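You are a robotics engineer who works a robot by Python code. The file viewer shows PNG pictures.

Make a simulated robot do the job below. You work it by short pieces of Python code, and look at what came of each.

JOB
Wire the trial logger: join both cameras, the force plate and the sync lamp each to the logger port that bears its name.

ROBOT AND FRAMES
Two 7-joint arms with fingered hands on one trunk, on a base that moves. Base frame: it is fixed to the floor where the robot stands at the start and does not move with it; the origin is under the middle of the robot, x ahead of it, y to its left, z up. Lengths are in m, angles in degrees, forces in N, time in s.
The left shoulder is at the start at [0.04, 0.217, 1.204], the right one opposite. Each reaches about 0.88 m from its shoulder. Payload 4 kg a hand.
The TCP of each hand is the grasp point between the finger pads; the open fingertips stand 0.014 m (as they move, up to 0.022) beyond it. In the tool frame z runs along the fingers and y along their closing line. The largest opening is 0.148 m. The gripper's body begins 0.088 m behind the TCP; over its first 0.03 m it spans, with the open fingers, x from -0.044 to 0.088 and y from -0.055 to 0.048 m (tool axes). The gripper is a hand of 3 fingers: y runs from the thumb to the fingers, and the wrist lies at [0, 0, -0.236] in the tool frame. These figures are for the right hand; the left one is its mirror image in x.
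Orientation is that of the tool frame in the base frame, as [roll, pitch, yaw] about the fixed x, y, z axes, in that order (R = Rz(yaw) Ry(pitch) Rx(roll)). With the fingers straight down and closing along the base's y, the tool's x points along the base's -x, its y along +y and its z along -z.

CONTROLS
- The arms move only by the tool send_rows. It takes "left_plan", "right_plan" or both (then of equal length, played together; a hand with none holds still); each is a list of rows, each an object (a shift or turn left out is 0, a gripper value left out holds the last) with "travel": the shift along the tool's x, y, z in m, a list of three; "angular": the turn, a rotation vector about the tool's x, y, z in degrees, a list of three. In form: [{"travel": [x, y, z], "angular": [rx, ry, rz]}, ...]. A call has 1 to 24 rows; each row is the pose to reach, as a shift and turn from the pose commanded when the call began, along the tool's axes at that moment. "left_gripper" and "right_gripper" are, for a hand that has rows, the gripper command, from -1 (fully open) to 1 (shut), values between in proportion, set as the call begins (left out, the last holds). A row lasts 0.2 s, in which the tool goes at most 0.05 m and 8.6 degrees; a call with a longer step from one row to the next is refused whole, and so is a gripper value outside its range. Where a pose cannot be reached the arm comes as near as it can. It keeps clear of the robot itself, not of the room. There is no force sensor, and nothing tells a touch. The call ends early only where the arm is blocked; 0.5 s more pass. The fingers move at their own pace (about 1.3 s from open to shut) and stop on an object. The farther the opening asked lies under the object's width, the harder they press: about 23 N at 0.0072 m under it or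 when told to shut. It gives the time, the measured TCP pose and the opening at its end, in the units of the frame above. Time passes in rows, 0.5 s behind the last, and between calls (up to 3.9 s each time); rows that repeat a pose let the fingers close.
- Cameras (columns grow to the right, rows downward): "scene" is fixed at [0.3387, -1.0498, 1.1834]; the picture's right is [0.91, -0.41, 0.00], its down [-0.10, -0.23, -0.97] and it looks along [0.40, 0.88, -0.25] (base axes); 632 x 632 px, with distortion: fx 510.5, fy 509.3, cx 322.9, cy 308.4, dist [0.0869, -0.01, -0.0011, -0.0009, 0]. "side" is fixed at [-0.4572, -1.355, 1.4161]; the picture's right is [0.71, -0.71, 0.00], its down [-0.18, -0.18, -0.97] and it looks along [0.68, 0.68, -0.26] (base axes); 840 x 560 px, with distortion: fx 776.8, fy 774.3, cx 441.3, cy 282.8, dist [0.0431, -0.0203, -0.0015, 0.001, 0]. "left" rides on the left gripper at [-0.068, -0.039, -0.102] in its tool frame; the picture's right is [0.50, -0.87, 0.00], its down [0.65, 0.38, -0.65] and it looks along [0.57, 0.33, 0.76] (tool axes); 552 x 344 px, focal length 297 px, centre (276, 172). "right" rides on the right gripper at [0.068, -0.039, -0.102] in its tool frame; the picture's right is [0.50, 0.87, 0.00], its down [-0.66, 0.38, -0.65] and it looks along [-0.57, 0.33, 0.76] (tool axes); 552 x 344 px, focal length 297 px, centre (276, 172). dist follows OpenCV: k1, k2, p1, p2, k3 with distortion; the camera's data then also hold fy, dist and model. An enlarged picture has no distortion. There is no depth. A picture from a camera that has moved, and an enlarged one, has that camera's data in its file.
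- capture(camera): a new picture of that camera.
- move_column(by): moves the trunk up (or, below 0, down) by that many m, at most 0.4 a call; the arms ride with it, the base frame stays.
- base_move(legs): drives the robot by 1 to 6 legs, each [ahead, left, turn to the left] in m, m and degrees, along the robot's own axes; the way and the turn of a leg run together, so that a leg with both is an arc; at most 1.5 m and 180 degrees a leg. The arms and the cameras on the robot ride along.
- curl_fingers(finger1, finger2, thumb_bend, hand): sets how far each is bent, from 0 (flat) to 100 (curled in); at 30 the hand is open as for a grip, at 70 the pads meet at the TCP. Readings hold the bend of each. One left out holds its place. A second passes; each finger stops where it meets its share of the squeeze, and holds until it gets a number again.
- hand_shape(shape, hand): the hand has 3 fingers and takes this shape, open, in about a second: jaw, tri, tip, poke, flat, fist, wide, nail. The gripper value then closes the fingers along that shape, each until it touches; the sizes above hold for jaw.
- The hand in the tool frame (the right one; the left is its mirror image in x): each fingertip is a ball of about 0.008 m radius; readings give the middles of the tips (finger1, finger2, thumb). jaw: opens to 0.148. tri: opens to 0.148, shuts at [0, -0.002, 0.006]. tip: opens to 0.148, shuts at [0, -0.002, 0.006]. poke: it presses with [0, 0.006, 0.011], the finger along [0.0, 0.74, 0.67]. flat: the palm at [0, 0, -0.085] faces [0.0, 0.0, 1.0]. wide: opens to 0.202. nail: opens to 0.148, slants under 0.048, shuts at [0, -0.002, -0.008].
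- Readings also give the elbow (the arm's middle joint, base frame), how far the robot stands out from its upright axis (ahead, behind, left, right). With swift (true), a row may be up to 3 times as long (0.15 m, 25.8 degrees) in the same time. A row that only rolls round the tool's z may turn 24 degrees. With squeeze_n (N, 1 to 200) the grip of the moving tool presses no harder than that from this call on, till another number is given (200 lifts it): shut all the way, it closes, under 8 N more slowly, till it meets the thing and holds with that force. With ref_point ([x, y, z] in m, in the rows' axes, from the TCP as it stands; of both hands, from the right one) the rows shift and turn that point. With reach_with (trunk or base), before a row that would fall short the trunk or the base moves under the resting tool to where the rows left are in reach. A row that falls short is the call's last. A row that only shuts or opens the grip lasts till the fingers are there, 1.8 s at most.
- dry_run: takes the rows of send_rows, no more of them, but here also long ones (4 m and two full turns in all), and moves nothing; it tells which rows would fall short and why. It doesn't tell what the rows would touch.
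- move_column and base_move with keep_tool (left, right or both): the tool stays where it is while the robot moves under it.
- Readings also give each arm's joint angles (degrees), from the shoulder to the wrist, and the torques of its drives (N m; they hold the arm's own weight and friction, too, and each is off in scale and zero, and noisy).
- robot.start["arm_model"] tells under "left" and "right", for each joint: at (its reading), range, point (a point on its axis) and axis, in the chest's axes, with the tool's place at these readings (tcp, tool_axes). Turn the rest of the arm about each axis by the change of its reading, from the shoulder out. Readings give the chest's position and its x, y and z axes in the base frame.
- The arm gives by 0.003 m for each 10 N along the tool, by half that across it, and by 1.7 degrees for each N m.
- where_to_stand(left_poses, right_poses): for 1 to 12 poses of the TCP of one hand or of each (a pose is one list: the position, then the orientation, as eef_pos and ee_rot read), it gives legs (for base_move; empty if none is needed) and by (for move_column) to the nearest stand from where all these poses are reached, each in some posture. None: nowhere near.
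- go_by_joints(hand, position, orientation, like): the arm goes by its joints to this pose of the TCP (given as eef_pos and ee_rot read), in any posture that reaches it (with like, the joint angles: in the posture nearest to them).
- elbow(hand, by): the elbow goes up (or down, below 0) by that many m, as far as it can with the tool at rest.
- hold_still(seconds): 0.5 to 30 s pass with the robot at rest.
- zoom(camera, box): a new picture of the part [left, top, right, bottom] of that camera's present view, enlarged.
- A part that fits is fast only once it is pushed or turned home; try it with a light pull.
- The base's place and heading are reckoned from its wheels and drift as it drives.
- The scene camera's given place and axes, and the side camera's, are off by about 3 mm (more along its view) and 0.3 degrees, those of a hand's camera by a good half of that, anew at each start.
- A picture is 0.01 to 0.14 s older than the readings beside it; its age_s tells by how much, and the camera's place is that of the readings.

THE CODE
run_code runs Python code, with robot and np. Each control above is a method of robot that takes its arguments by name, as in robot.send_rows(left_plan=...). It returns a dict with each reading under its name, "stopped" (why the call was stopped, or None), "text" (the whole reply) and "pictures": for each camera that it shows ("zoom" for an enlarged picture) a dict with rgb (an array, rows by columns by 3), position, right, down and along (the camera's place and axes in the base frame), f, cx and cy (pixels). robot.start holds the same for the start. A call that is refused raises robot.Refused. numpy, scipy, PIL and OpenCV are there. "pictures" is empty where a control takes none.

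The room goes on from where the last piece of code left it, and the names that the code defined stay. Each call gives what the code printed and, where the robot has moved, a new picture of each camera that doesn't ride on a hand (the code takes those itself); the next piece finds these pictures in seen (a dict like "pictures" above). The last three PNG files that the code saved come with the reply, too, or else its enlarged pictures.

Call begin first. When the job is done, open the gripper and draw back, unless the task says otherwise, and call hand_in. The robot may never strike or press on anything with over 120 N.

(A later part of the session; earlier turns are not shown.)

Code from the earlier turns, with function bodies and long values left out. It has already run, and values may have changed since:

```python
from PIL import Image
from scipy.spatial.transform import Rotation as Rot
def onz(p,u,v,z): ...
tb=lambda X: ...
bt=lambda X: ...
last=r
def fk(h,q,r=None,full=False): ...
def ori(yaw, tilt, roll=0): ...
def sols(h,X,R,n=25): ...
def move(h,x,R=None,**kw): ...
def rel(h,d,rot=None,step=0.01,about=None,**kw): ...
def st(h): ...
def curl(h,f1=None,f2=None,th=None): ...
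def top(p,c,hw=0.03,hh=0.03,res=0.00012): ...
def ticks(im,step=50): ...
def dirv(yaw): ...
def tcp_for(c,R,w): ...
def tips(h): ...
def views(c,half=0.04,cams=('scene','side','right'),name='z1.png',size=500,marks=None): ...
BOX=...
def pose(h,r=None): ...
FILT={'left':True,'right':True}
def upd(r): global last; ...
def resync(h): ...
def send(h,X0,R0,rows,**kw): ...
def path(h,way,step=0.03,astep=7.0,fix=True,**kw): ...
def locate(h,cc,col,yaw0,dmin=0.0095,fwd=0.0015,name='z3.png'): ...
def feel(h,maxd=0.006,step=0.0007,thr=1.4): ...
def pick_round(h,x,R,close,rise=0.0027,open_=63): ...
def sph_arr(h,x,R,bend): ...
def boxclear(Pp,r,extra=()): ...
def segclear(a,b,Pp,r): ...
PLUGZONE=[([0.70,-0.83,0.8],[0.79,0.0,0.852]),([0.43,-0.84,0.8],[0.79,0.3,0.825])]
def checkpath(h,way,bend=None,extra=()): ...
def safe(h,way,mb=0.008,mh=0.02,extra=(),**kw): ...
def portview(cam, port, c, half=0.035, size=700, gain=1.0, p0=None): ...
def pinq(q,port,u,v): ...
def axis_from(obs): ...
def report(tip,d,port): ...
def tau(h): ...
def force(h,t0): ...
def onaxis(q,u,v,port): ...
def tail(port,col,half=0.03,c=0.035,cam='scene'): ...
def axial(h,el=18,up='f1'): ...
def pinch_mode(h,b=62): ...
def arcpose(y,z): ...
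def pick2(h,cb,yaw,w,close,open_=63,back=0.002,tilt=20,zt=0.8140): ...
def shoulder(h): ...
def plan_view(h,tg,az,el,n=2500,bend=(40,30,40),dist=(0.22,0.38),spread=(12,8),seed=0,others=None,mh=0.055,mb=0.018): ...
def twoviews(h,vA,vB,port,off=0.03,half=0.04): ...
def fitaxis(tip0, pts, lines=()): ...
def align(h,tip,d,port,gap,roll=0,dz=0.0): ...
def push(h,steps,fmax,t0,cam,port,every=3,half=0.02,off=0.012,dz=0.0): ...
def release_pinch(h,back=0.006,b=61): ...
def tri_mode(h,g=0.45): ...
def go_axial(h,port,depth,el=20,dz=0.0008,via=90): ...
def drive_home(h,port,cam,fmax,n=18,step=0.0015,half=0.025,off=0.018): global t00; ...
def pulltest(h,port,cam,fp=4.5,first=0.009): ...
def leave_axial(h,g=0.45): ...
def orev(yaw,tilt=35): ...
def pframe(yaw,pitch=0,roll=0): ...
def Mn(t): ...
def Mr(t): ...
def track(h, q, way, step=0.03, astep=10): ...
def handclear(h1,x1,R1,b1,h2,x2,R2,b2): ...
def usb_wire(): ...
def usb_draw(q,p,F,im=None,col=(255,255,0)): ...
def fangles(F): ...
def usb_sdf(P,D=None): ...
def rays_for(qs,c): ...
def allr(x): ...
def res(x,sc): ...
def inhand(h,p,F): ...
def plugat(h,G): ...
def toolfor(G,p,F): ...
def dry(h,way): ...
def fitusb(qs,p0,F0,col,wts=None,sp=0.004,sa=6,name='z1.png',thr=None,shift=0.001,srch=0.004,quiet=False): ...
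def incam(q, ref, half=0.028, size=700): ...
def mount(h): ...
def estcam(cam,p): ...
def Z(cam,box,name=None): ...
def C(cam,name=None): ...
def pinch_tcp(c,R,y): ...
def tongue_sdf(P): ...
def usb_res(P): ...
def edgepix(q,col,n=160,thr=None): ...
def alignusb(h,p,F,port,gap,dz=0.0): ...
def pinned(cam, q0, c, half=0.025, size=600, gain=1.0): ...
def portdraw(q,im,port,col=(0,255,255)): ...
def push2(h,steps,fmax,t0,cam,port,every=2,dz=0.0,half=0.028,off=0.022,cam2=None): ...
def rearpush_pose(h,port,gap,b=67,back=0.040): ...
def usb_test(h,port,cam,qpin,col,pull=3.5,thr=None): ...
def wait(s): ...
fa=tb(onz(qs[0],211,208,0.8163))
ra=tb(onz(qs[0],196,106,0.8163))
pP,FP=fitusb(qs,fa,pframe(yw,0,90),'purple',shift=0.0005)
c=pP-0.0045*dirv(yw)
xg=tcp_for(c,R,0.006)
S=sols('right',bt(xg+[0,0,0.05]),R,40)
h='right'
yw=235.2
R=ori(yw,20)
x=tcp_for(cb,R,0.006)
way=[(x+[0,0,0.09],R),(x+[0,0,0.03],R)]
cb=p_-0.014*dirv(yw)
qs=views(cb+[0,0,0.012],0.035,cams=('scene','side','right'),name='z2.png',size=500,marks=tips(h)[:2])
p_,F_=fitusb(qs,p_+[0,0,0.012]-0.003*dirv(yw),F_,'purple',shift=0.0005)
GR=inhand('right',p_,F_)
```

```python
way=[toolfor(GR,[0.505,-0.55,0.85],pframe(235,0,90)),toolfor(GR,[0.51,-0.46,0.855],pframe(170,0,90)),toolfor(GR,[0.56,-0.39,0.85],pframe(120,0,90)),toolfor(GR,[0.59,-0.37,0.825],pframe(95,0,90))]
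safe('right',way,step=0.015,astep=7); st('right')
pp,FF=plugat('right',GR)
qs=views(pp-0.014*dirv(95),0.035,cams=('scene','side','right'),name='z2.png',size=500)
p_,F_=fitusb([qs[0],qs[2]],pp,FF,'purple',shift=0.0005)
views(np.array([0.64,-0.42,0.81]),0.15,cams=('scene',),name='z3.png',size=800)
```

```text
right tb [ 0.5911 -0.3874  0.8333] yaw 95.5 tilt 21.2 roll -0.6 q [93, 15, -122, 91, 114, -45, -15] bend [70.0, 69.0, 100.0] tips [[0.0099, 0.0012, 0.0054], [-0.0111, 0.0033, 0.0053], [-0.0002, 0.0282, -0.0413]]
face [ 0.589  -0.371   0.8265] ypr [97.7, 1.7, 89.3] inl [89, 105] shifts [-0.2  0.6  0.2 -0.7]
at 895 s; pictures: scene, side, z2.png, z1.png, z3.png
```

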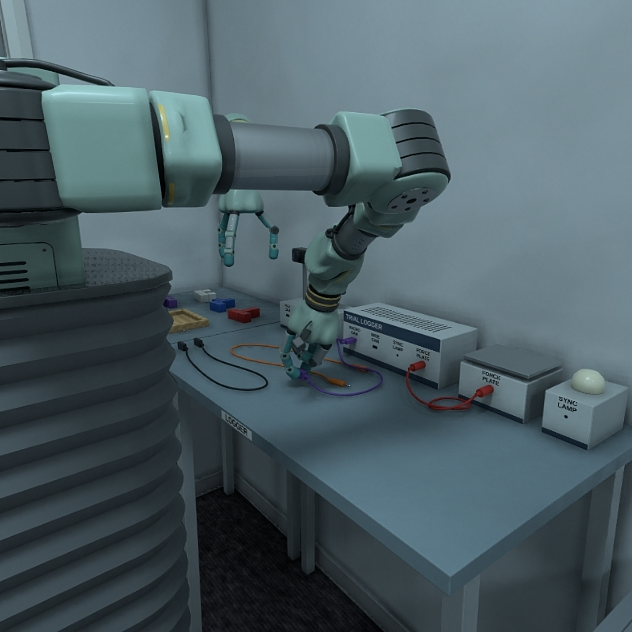

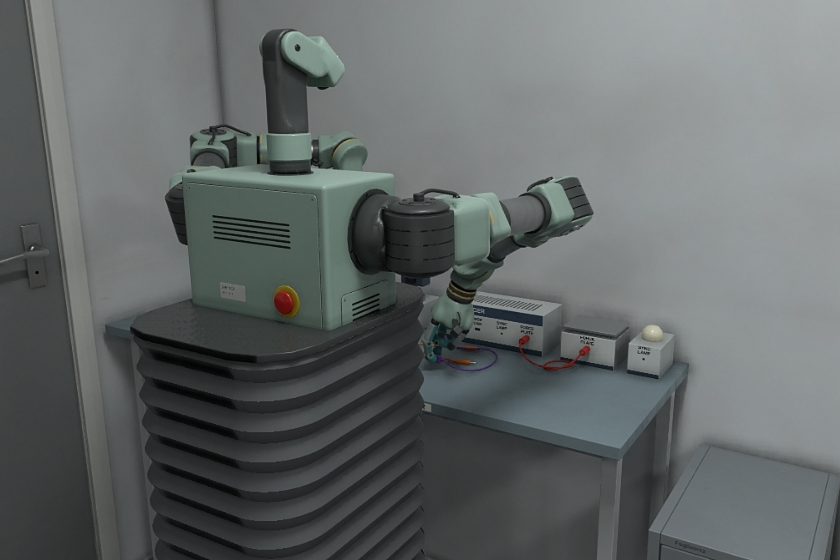

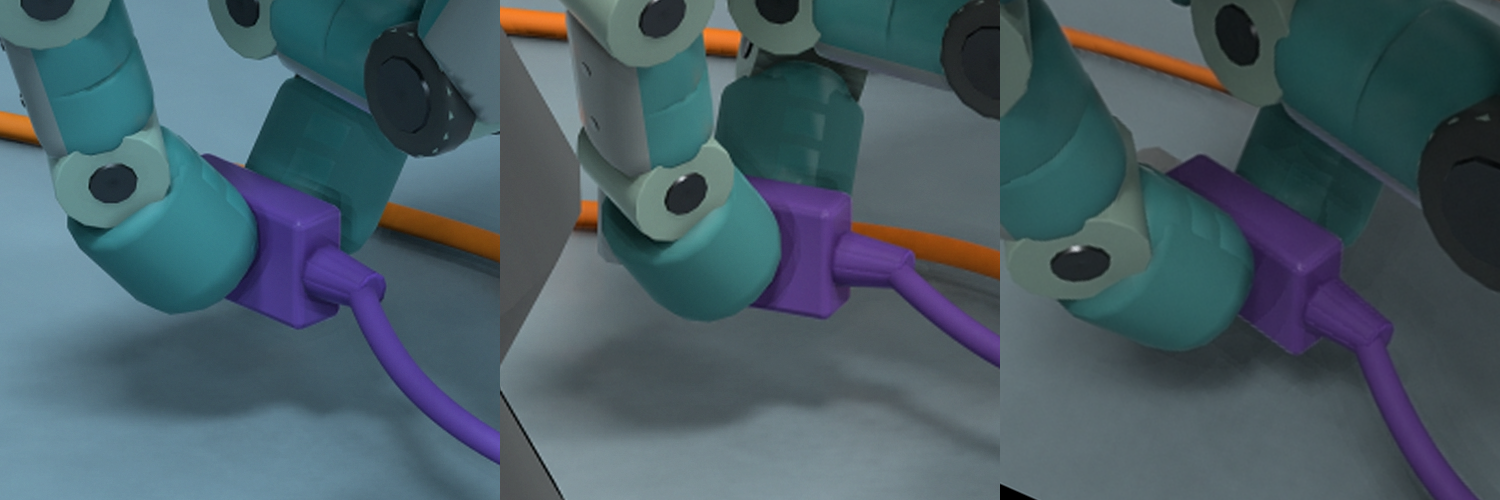

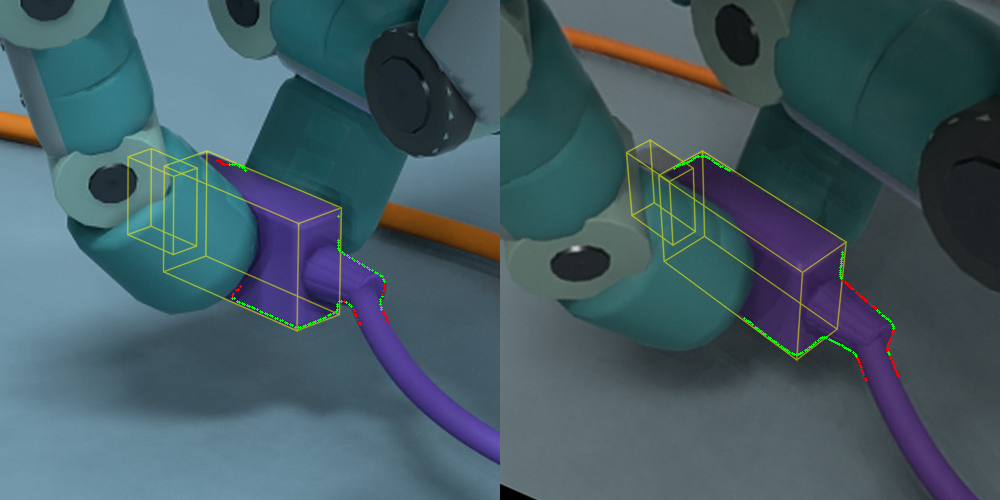

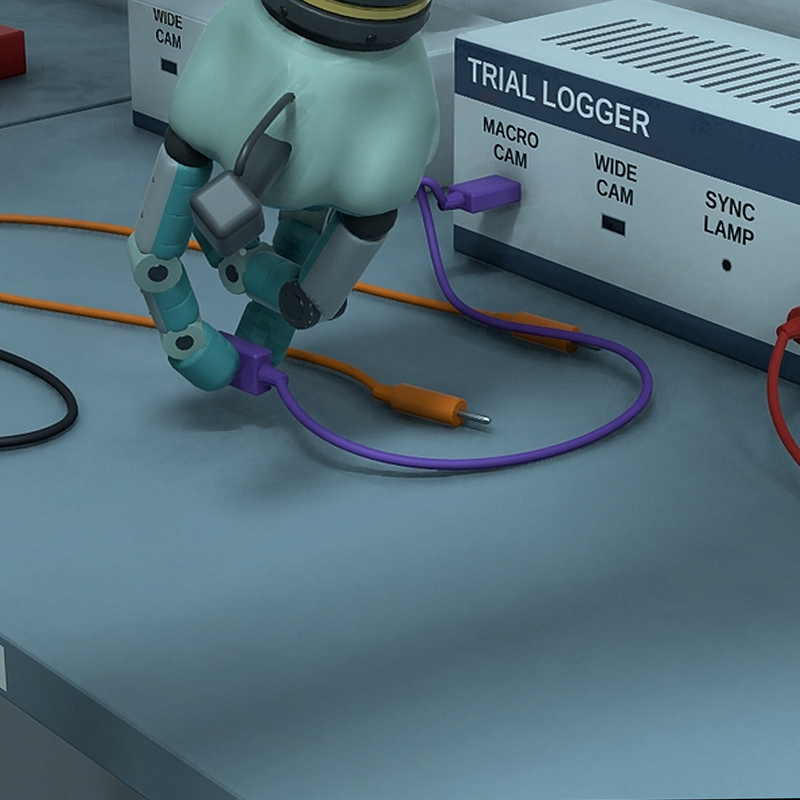

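```python
FILT['right']=False; rel('right',[0,0,-0.012],step=0.006); t_=tau('right'); rel('right',[0,0,-0.0052],step=0.003); print(force('right',t_),tips('right')[:2])
curl('right',61,61); wait(0.6); rel('right',[0,0,0.03],step=0.01); FILT['right']=True
safe('right',[([0.59,-0.50,0.98],ori(130,0))])
pinch_mode('left',63.5)
qs=views(np.array([0.59,-0.385,0.808]),0.035,cams=('scene','side'),name='z2.png',size=500)
p_,F_=fitusb(qs,np.array([0.589,-0.369,0.8082]),pframe(97,0,90),'purple',shift=0.0005)
```

```text
[-0.4 -0.9  1.7] [[ 0.581  -0.3853  0.8114]
 [ 0.6017 -0.3814  0.8125]]
face [ 0.5895 -0.3705  0.8078] ypr [97.3, -0.4, 90.3] inl [20, 32] shifts [ 0.3 -0.8 -0.2  0.8]
at 909 s; pictures: scene, side, z2.png, z1.png
```

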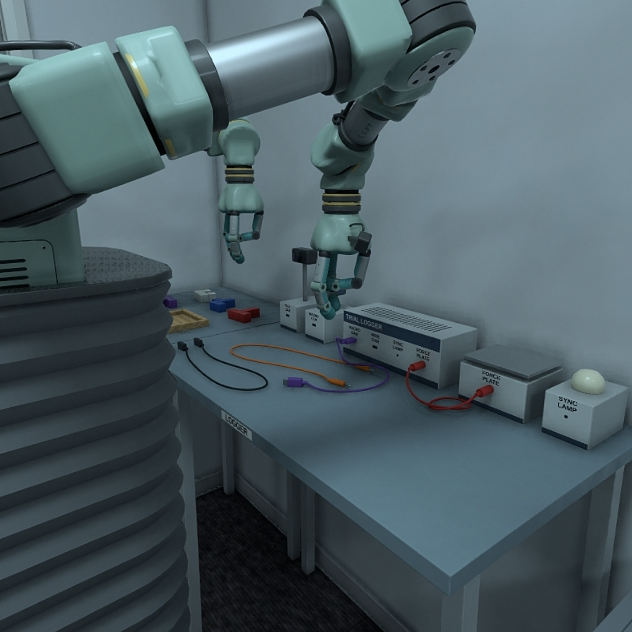

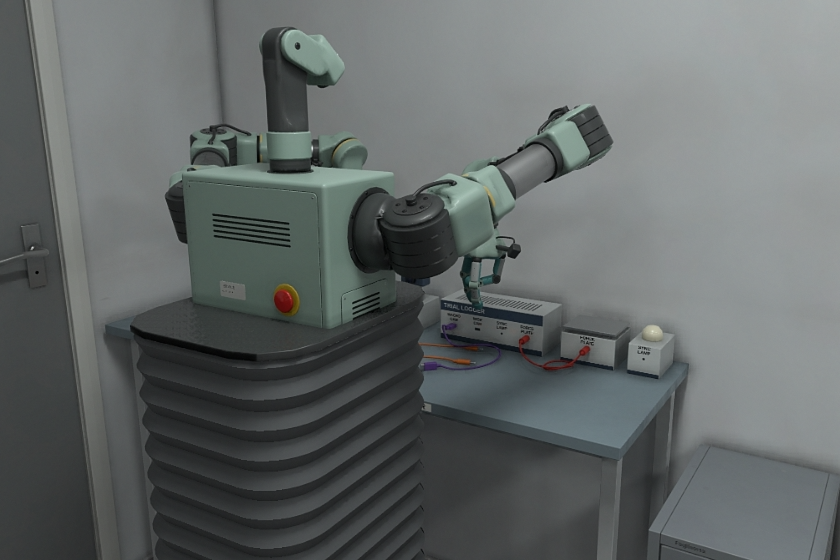

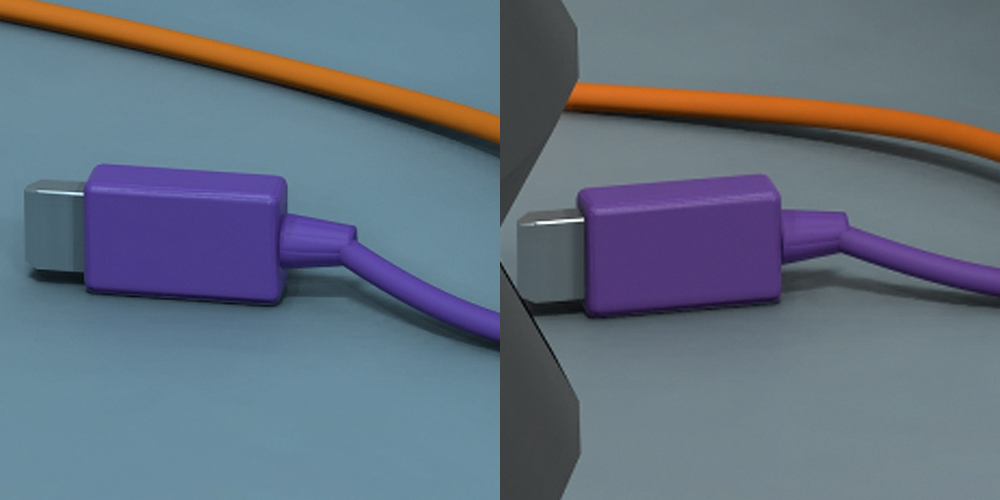

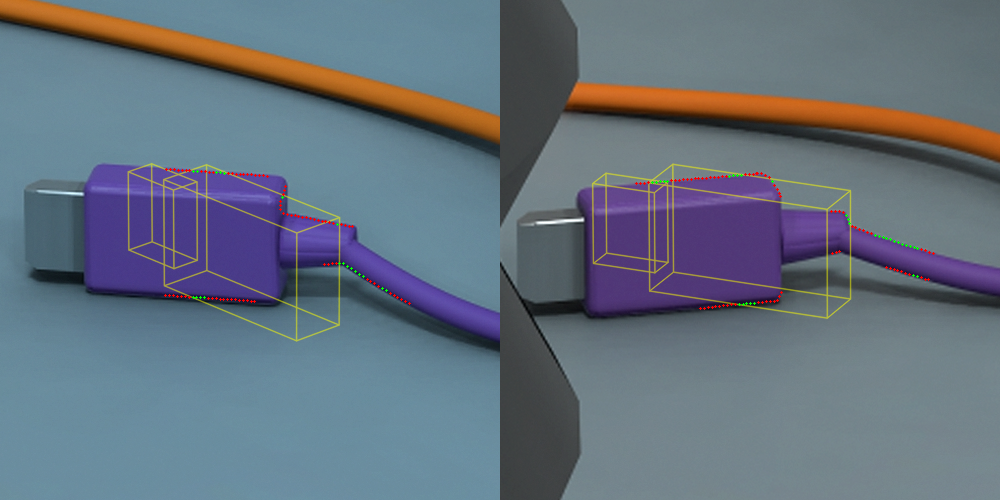

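```python
def init_edge(q,front_px,rear_px):
    fa=tb(onz(q,*front_px,0.8163)); ra=tb(onz(q,*rear_px,0.8163)); yw=np.degrees(np.arctan2(*(fa-ra)[1::-1])); fa[2]=0.8082
    return fa,pframe(yw,0,90)
pP,FP=fitusb(qs,*init_edge(qs[0],(93,174),(283,184)),'purple',shift=0.0005)
def hover_front(pP,FP,h='left',pre=None):
    yw=fangles(FP)[0]; R=ori(yw,-35); c=pP-0.004*dirv(yw); c[2]=0.8129; xg=tcp_for(c,R,0.006)
    safe(h,(pre or [])+[(xg+[0,0,0.07]+0.02*dirv(yw),R),(xg+[0,0,0.03],R)],step=0.02); st(h); return xg,R
xg,R=hover_front(pP,FP)
qs=views(pP-0.012*dirv(135)+[0,0,0.004],0.035,cams=('scene','left'),name='z2.png',size=500)
pP2,FP2=fitusb(qs,pP,FP,'purple',shift=0.0007,name='z3.png')
```

```text
face [ 0.5768 -0.3658  0.8081] ypr [134.9, 0.3, 88.9] inl [176, 120] shifts [ 0.6  0.1 -0.6  0. ]
left tb [ 0.5807 -0.3694  0.8513] yaw 134.9 tilt -35.0 roll -0.0 q [71, 36, -97, 120, -158, 67, 32] bend [63.0, 63.0, 100.0] tips [[-0.0189, 0.0104, 0.0066], [0.0178, 0.0098, 0.0056], [0.0001, 0.0289, -0.0378]]
face [ 0.5769 -0.3656  0.8084] ypr [133.6, -0.1, 87.2] inl [200, 147] shifts [ 0.6 -0.2  0.5  0.4]
at 913 s; pictures: scene, side, z1.png, z2.png, z3.png
```

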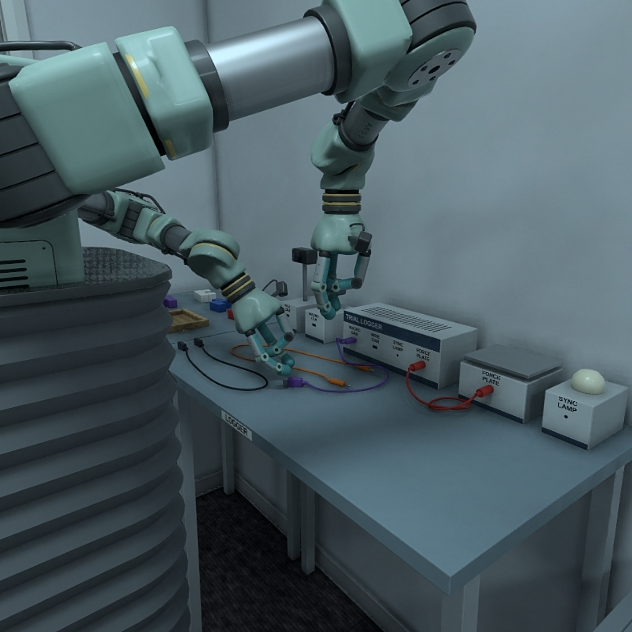

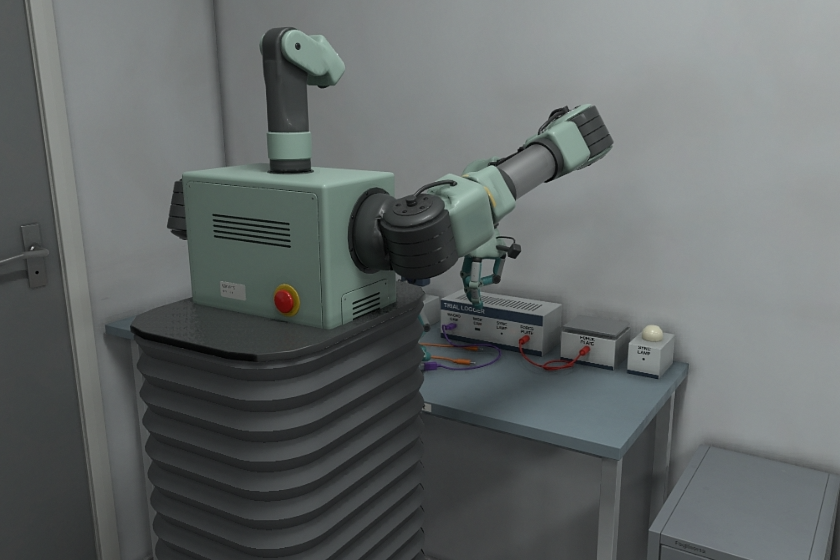

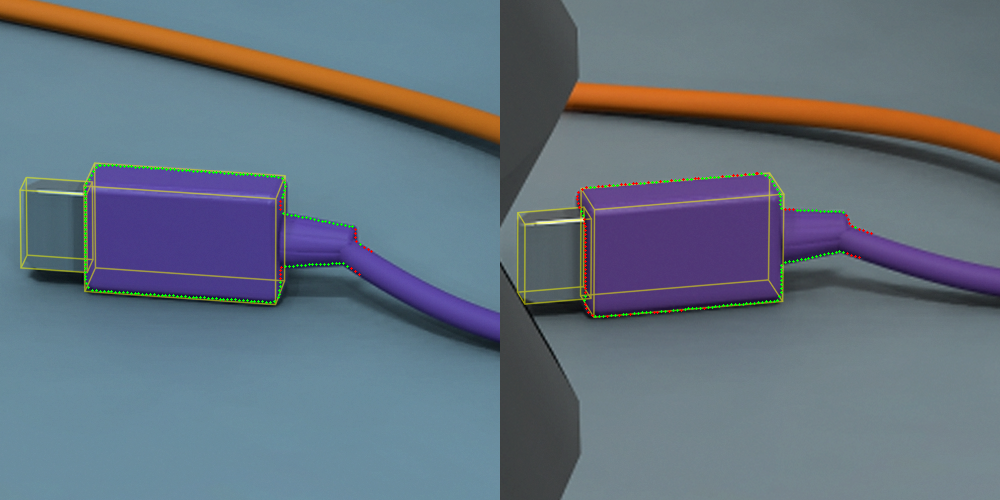

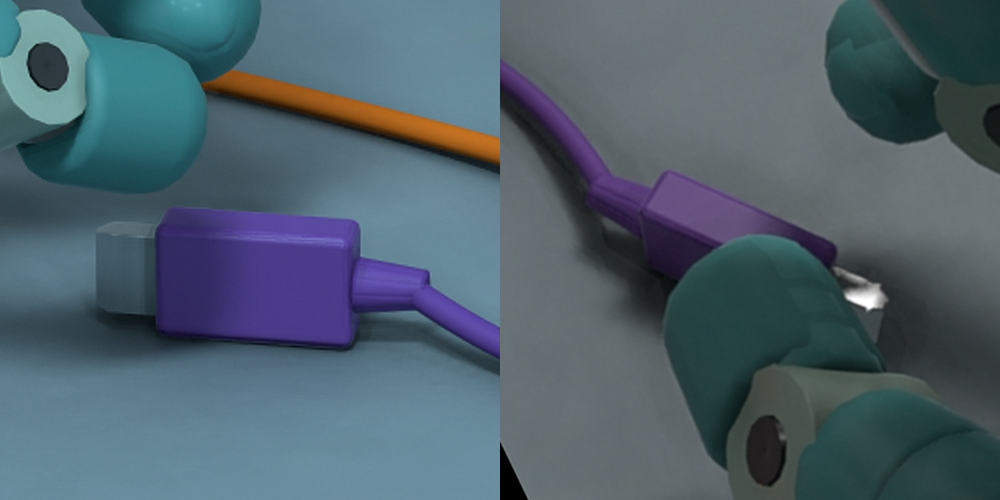

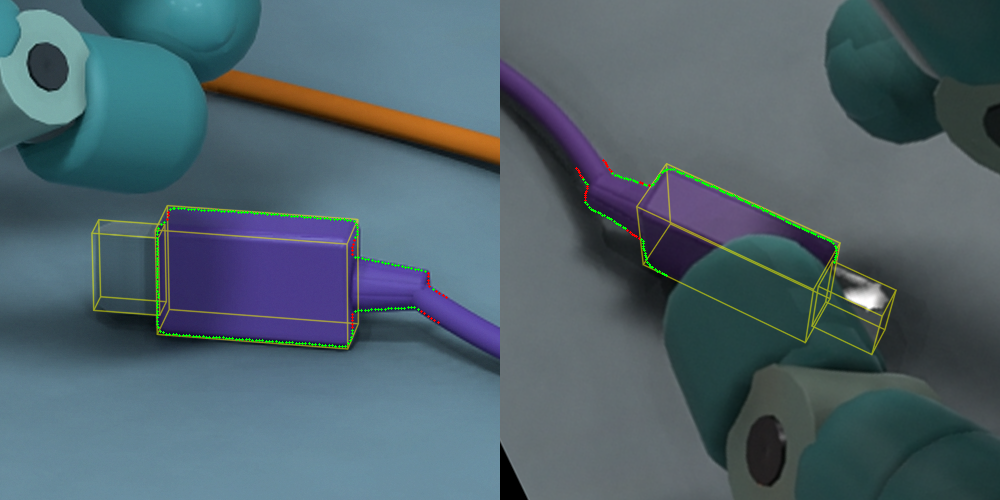

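```python
def pick_front(h,pP,FP,col,thr=None,cams=('scene',)):
    yw=fangles(FP)[0]; R=ori(yw,-35); c=pP-0.0045*dirv(yw); c[2]=0.8129; xg=tcp_for(c,R,0.006)
    move(h,xg+[0,0,0.014],R,step=0.008); move(h,xg+[0,0,0.003],R,step=0.004); move(h,xg,R,step=0.003); FILT[h]=False
    t_=tau(h); curl(h,73,73); wait(1.0); print(last[h+'_bend'],last[h+'_fingertips'][:2],force(h,t_))
    rel(h,[0,0,0.016],step=0.004); FILT[h]=True; print(last[h+'_bend'],last[h+'_fingertips'][:2])
    qs=views(pP-0.012*dirv(yw)+[0,0,0.019],0.035,cams=tuple(cams)+(h,),name='z2.png',size=500)
    p,F=fitusb(qs,pP+[0,0,0.0195]-0.0035*dirv(yw),pframe(yw,0,90),col,shift=0.0007,thr=thr)
    print('tips in plug frame',((bt(tips(h)[:2])-bt(p))@F*1000).round(1).tolist()); return inhand(h,p,F)
GL=pick_front('left',pP2,FP,'purple')
```

```text
[69.0, 69.0, 100.0] [[-0.0095, 0.0032, 0.0057], [0.0105, 0.0026, 0.0057]] [-1.1  0.8  1.1]
[69.0, 69.0, 100.0] [[-0.0095, 0.0032, 0.0057], [0.0105, 0.0026, 0.0057]]
face [ 0.5797 -0.3688  0.8269] ypr [135.1, 1.2, 90.9] inl [192, 167] shifts [ 0.1 -0.8  0.2  0.1]
tips in plug frame [[-2.8, 4.4, 9.3], [-3.3, 4.4, -10.7]]
at 921 s; pictures: scene, side, z2.png, z1.png
```

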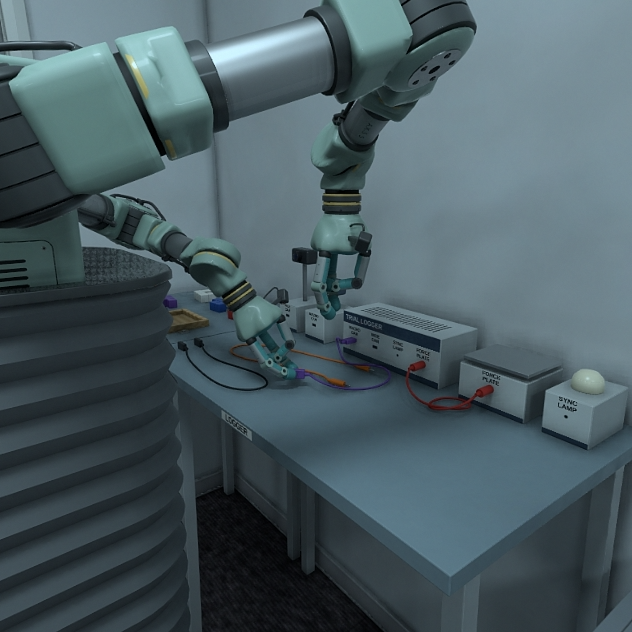

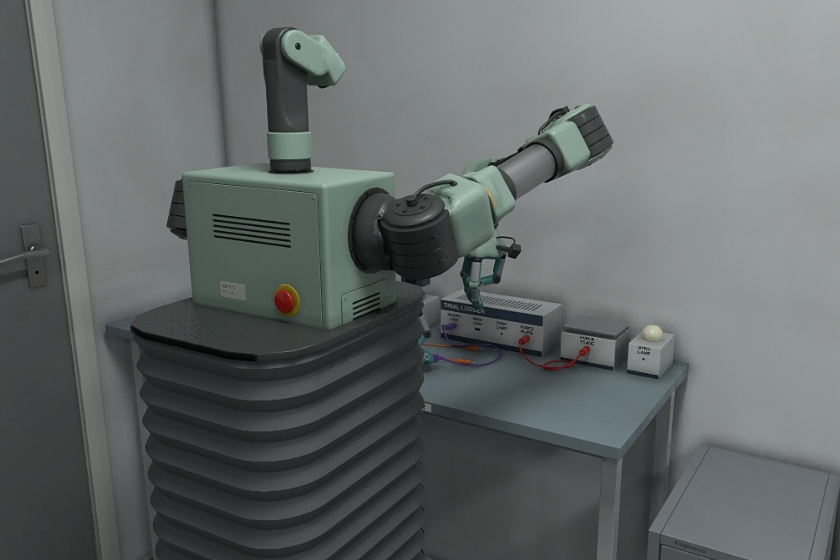

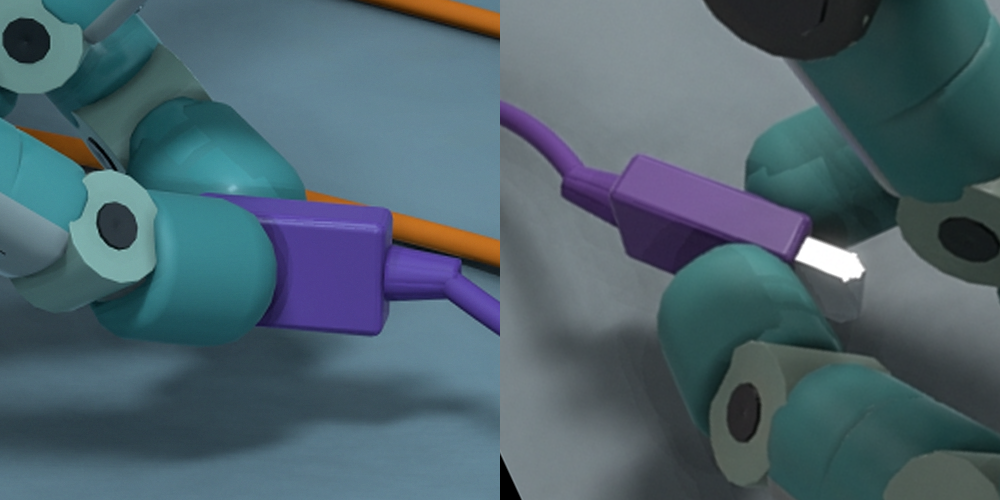

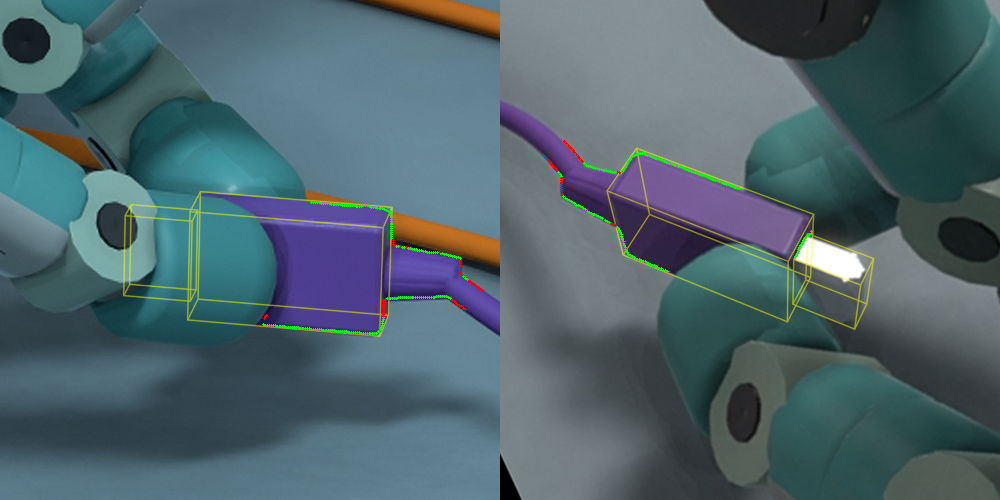

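```python
T2=64
def pass_a(GL,col,pf=(0.615,-0.36,0.905),yaw=83,thr=None,off=np.zeros(3)):
    pf=np.array(pf)+off; F2=pframe(yaw,0,-60); R2=F2@Mr(T2); x2=pinch_tcp(pf-tb(F2[:,0])*0.023,R2,0.0092)
    safe('right',[(np.array([0.62,-0.58,1.0])+off,ori(190,-30))])
    xl,Rl=toolfor(GL,pf,pframe(yaw,0,120)); X,R=pose('left')
    safe('left',[(tb(X)+[0,0,0.04],R),(xl,Rl)],step=0.015,astep=5); st('left')
    curl('right',59,59)
    safe('right',[(x2-tb(R2[:,2])*0.06+tb(F2[:,2])*0.02,R2),(x2-tb(R2[:,2])*0.03+tb(F2[:,2])*0.008,R2)],mh=0.012); st('right'); print('elbow',tb(np.array(last['right_elbow'])))
    pp,FF=plugat('left',GL); FF=FF@Rot.from_rotvec([np.pi,0,0]).as_matrix()
    qs=views(pp-tb(FF[:,0])*0.016,0.034,cams=('left','right'),name='z2.png',size=600)
    p,F=fitusb(qs,pp,FF,col,thr=thr); return p,F,qs
p1,F1,qs=pass_a(GL,'purple')
```

```text
left tb [ 0.6195 -0.3629  0.9141] yaw 102.4 tilt -31.1 roll 29.1 q [82, 20, -97, 56, -77, 101, -90] bend [69.0, 69.0, 100.0] tips [[-0.0095, 0.0032, 0.0057], [0.0105, 0.0026, 0.0057], [-0.0003, 0.0267, -0.0413]]
right tb [ 0.5811 -0.4075  0.9208] yaw -36.3 tilt -26.8 roll 59.9 q [79, 39, -123, 118, -46, -37, -106] bend [59.0, 59.0, 100.0] tips [[0.0246, 0.0143, 0.0055], [-0.0247, 0.0142, 0.0057], [-0.0002, 0.0287, -0.0389]]
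elbow [ 0.4334 -0.8396  1.1275]
face [ 0.6147 -0.3592  0.9069] ypr [83.5, 4.5, -61.5] inl [204, 117] shifts [ 0.7 -1.2  0.9  0.9]
at 935 s; pictures: scene, side, z2.png, z1.png
```

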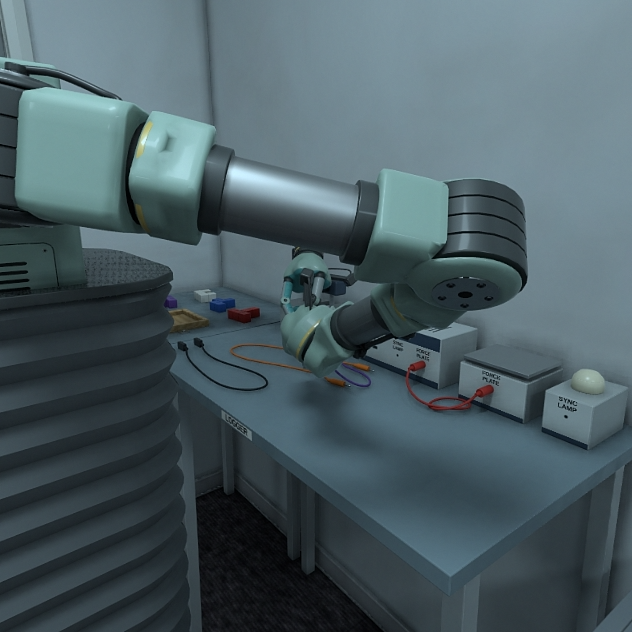

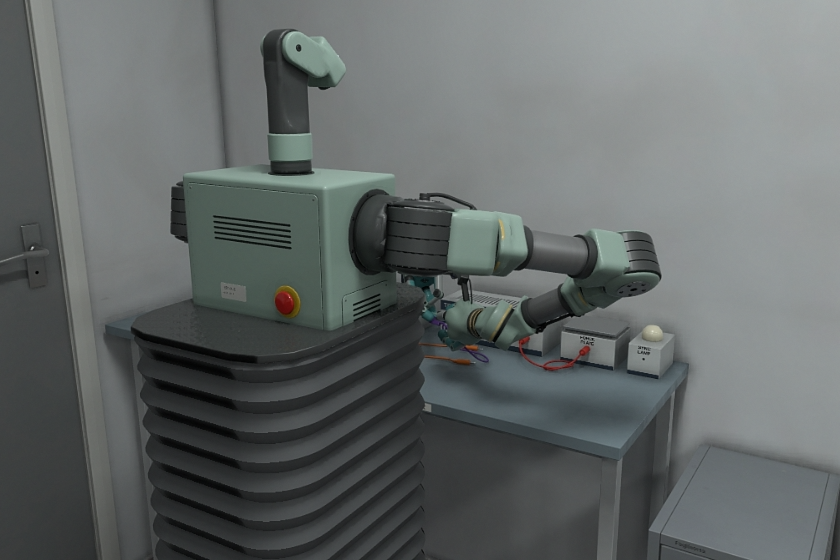

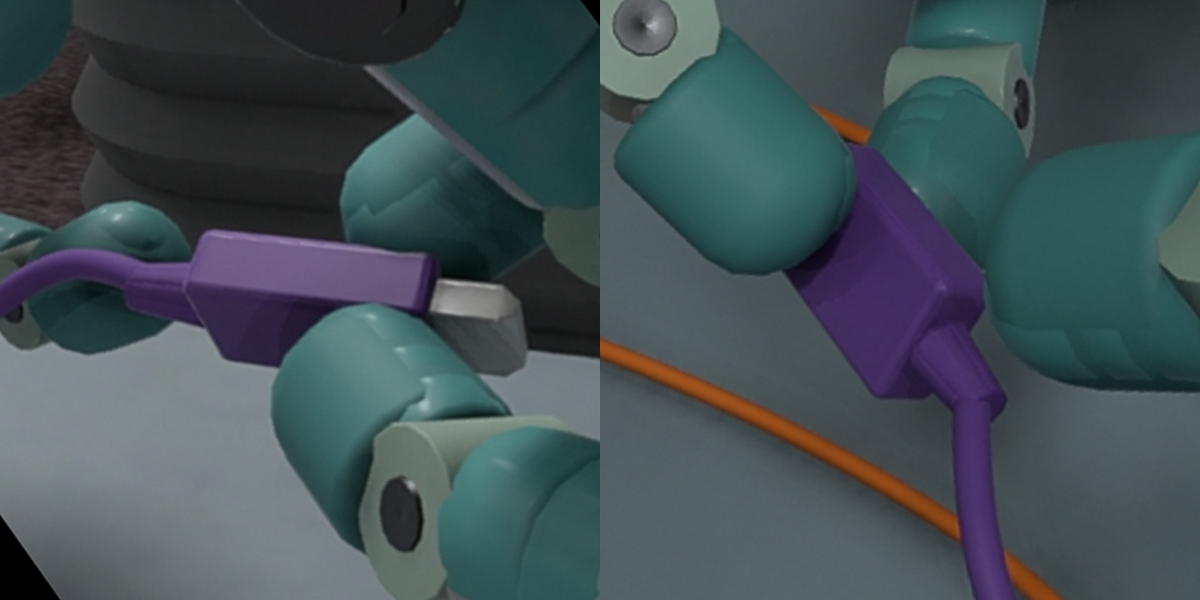

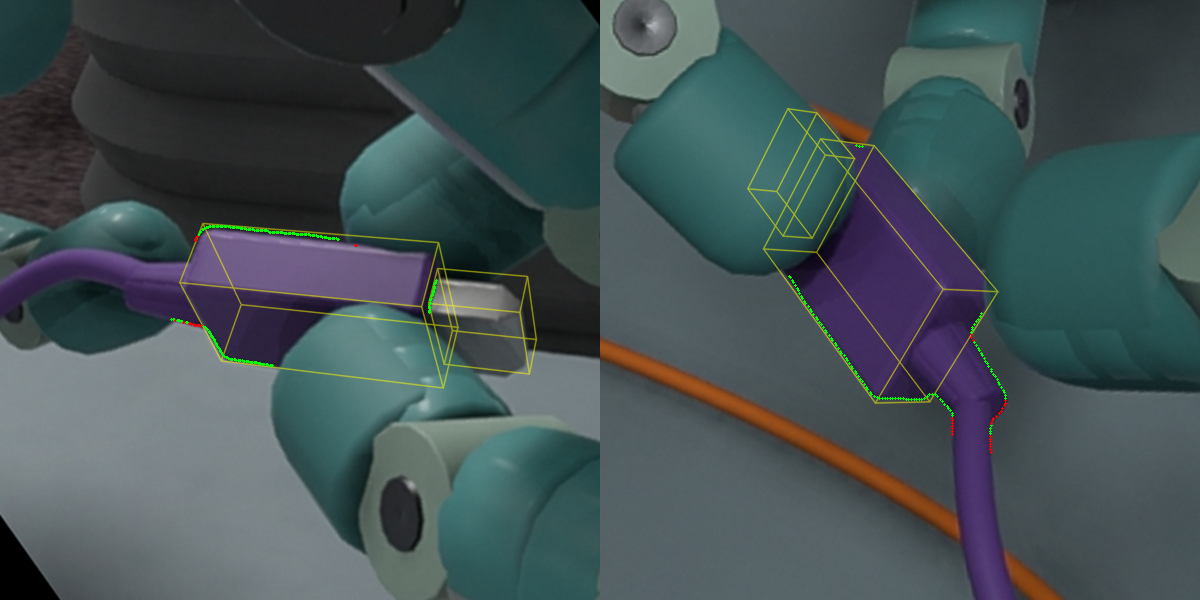

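```python
def pass_b(p,F,col,thr=None,back=0.0235):
    a=tb(F[:,0]); R2=F@Mr(T2); x2=pinch_tcp(p-a*back-tb(F[:,2])*0.0003,R2,0.0092)
    path('right',[(x2-tb(R2[:,2])*0.012+tb(F[:,2])*0.002,R2),(x2,R2)],step=0.006); curl('right',62,62)
    qs=views(p-a*0.018,0.034,cams=('left','right'),name='z2.png',size=600,marks=tips('right')[:2])
    p,F=fitusb(qs,p,F,col,thr=thr,sa=3); print('right tips in plug frame',((bt(tips('right')[:2])-bt(p))@F*1000).round(1).tolist(),'axis in tool',pose('right')[1].T@F[:,0],pose('right')[1].T@F[:,1]); return p,F
p1,F1=pass_b(p1-[0,0,0.0005],pframe(83.5,2,-61),'purple')
```

```text
face [ 0.6145 -0.3595  0.9069] ypr [83.7, 4.5, -60.4] inl [154, 193] shifts [ 0.5 -1.2  1.   0.3]
right tips in plug frame [[-22.7, -20.6, -1.2], [-24.3, 19.5, -1.7]] axis in tool [ 0.0367 -0.4636  0.8853] [-0.9993 -0.0242  0.0288]
at 938 s; pictures: scene, side, z2.png, z1.png
```

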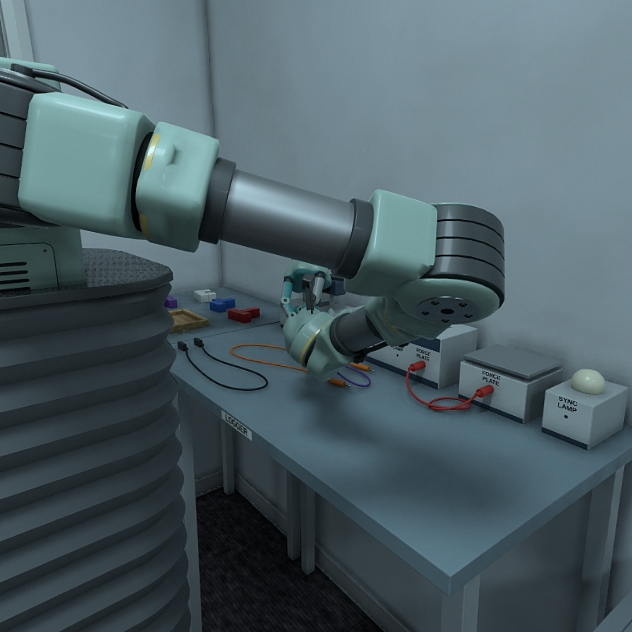

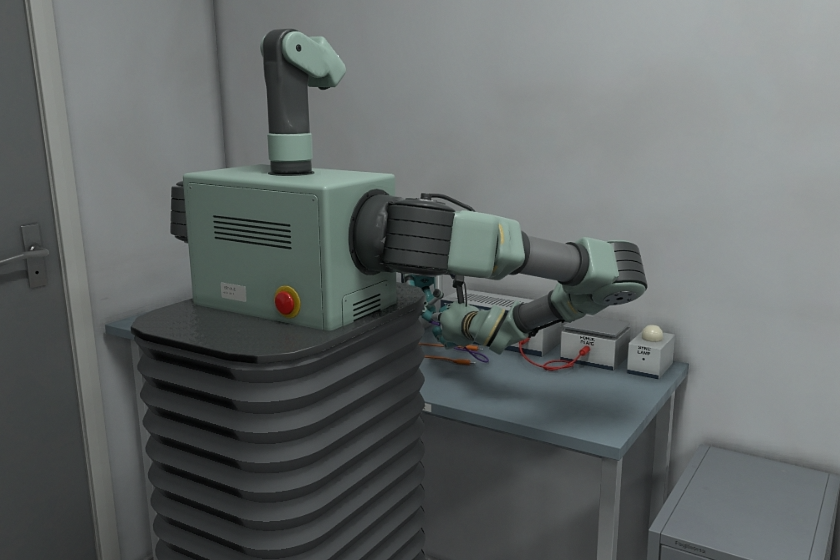

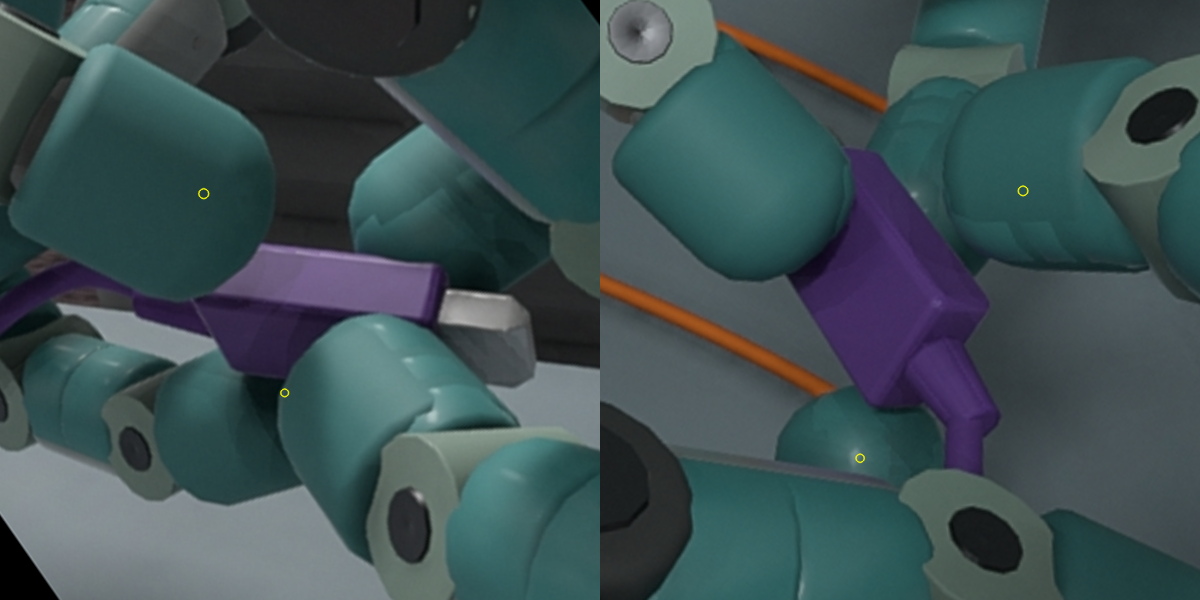

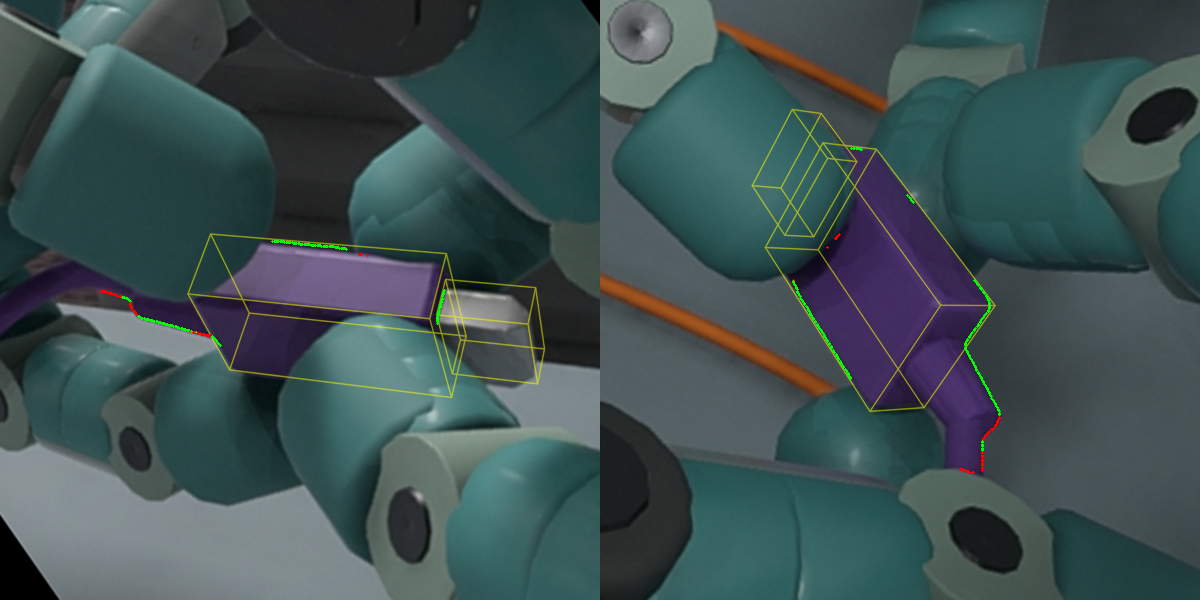

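```python
def pass_c(p,F,d=(0.001,0,-0.0005)):
    rel('right',tb(F@np.array(d))); FILT['right']=FILT['left']=False
    curl('right',70,70); wait(1.0); st('right'); st('left')
    print('right tips in plug frame',((bt(tips('right')[:2])-bt(p))@F*1000).round(1).tolist())
    views(p-tb(F[:,0])*0.016,0.032,cams=('left','right'),name='z2.png',size=600)
pass_c(p1,F1)
```

```text
right tb [ 0.6032 -0.3821  0.9105] yaw -35.2 tilt -26.9 roll 60.8 q [76, 35, -120, 111, -50, -36, -102] bend [66.0, 63.0, 100.0] tips [[0.0123, 0.0065, 0.0088], [-0.0164, 0.0076, 0.0108], [0.0005, 0.0291, -0.0391]]
left tb [ 0.62   -0.3628  0.9143] yaw 102.4 tilt -31.1 roll 29.1 q [82, 20, -97, 56, -77, 101, -90] bend [69.0, 68.0, 100.0] tips [[-0.0095, 0.0032, 0.0057], [0.0099, 0.0033, 0.006], [0.0, 0.0284, -0.04]]
right tips in plug frame [[-18.1, -12.6, 0.5], [-17.9, 16.1, -1.6]]
at 941 s; pictures: scene, side, z2.png
```

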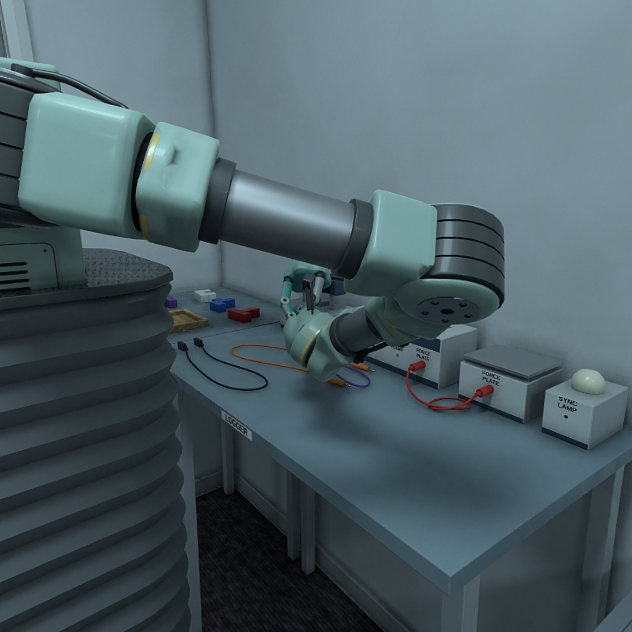

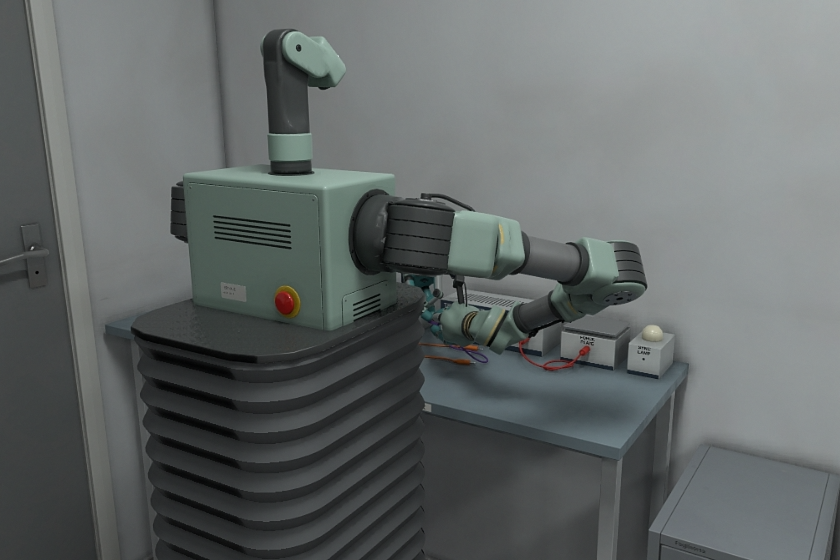

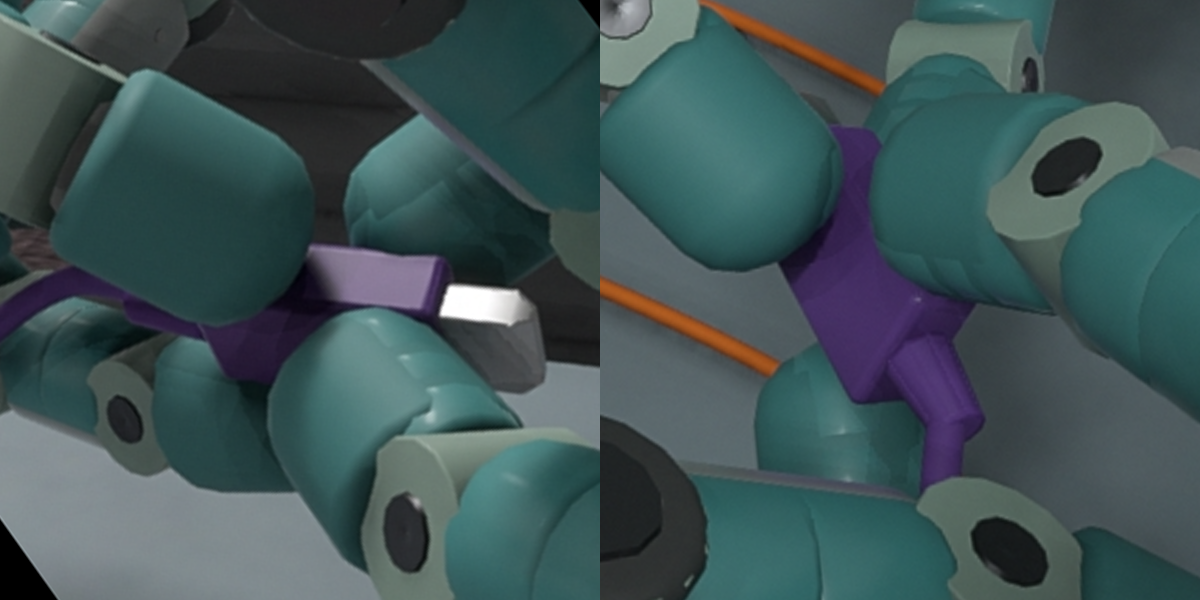

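```python
def pass_d(p,F,col,thr=None):
    a=tb(F[:,0]); curl('left',61,61); wait(0.5); FILT['right']=FILT['left']=True; Rl=pose('left')[1]
    rel('left',-tb(Rl[:,2])*0.012+a*0.012,step=0.006); rel('left',-tb(Rl[:,2])*0.01+a*0.012,step=0.01)
    qs=views(p-a*0.012,0.032,cams=('left','right'),name='z2.png',size=600)
    p2,F2=fitusb(qs,p+a*0.003,F,col,sa=8,thr=thr); st('right')
    print('right tips in plug frame',((bt(tips('right')[:2])-bt(p2))@F2*1000).round(1).tolist(),'axis in tool',pose('right')[1].T@F2[:,0],pose('right')[1].T@F2[:,1])
    return inhand('right',p2-tb(qs[1]['right']*0.0008+qs[1]['down']*0.0006),F2)
GR=pass_d(p1,F1,'purple'); print(GR[0])
print(BOX,PLUGZONE); print({k:v for k,v in last.items() if 'base' in k or 'stands' in k or 'chest' in k})
```

```text
face [ 0.614  -0.3547  0.9076] ypr [83.2, 6.2, -70.5] inl [175, 194] shifts [ 0.4 -1.   0.9  0.1]
right tb [ 0.6032 -0.3821  0.9105] yaw -35.2 tilt -26.9 roll 60.8 q [76, 35, -120, 111, -50, -36, -102] bend [66.0, 62.0, 100.0] tips [[0.0123, 0.0052, 0.0089], [-0.0171, 0.0087, 0.011], [0.0005, 0.0291, -0.0391]]
right tips in plug frame [[-21.8, -13.3, -1.6], [-23.5, 16.3, -0.7]] axis in tool [ 0.0677 -0.4701  0.88  ] [-0.9832  0.1185  0.1389]
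[ 0.0005 -0.0058  0.0295]
{'logger': ([0.7806, -0.557, 0.8], [0.895, -0.283, 0.902]), 'macro': ([0.7806, -0.222, 0.8], [0.88, -0.139, 0.872]), 'macrocam': ([0.795, -0.215, 0.87], [0.86, -0.146, 0.95]), 'wide': ([0.7806, -0.113, 0.8], [0.88, -0.03, 0.872]), 'widecam': ([0.795, -0.106, 0.87], [0.86, -0.037, 1.0]), 'force': ([0.7806, -0.722, 0.8], [0.89, -0.598, 0.888]), 'sync': ([0.7806, -0.823, 0.8], [0.88, -0.747, 0.9]), 'wall': ([0.91, -2, 0], [1.2, 2, 2]), 'table': ([0.435, -0.84, 0.76], [0.91, 0.6, 0.8002])} [([0.7, -0.83, 0.8], [0.79, 0.0, 0.852]), ([0.43, -0.84, 0.8], [0.79, 0.3, 0.825])]
{'stands out': [0.7, 0.276, 0.394, 0.479], 'chest position': [0.2043, -0.3752, 1.1971], 'chest axes': [[0.9688, 0.2477, -0.0051], [-0.2477, 0.9688, 0.0001], [0.005, 0.0012, 1.0]]}
at 945 s; pictures: scene, side, z2.png, z1.png
```

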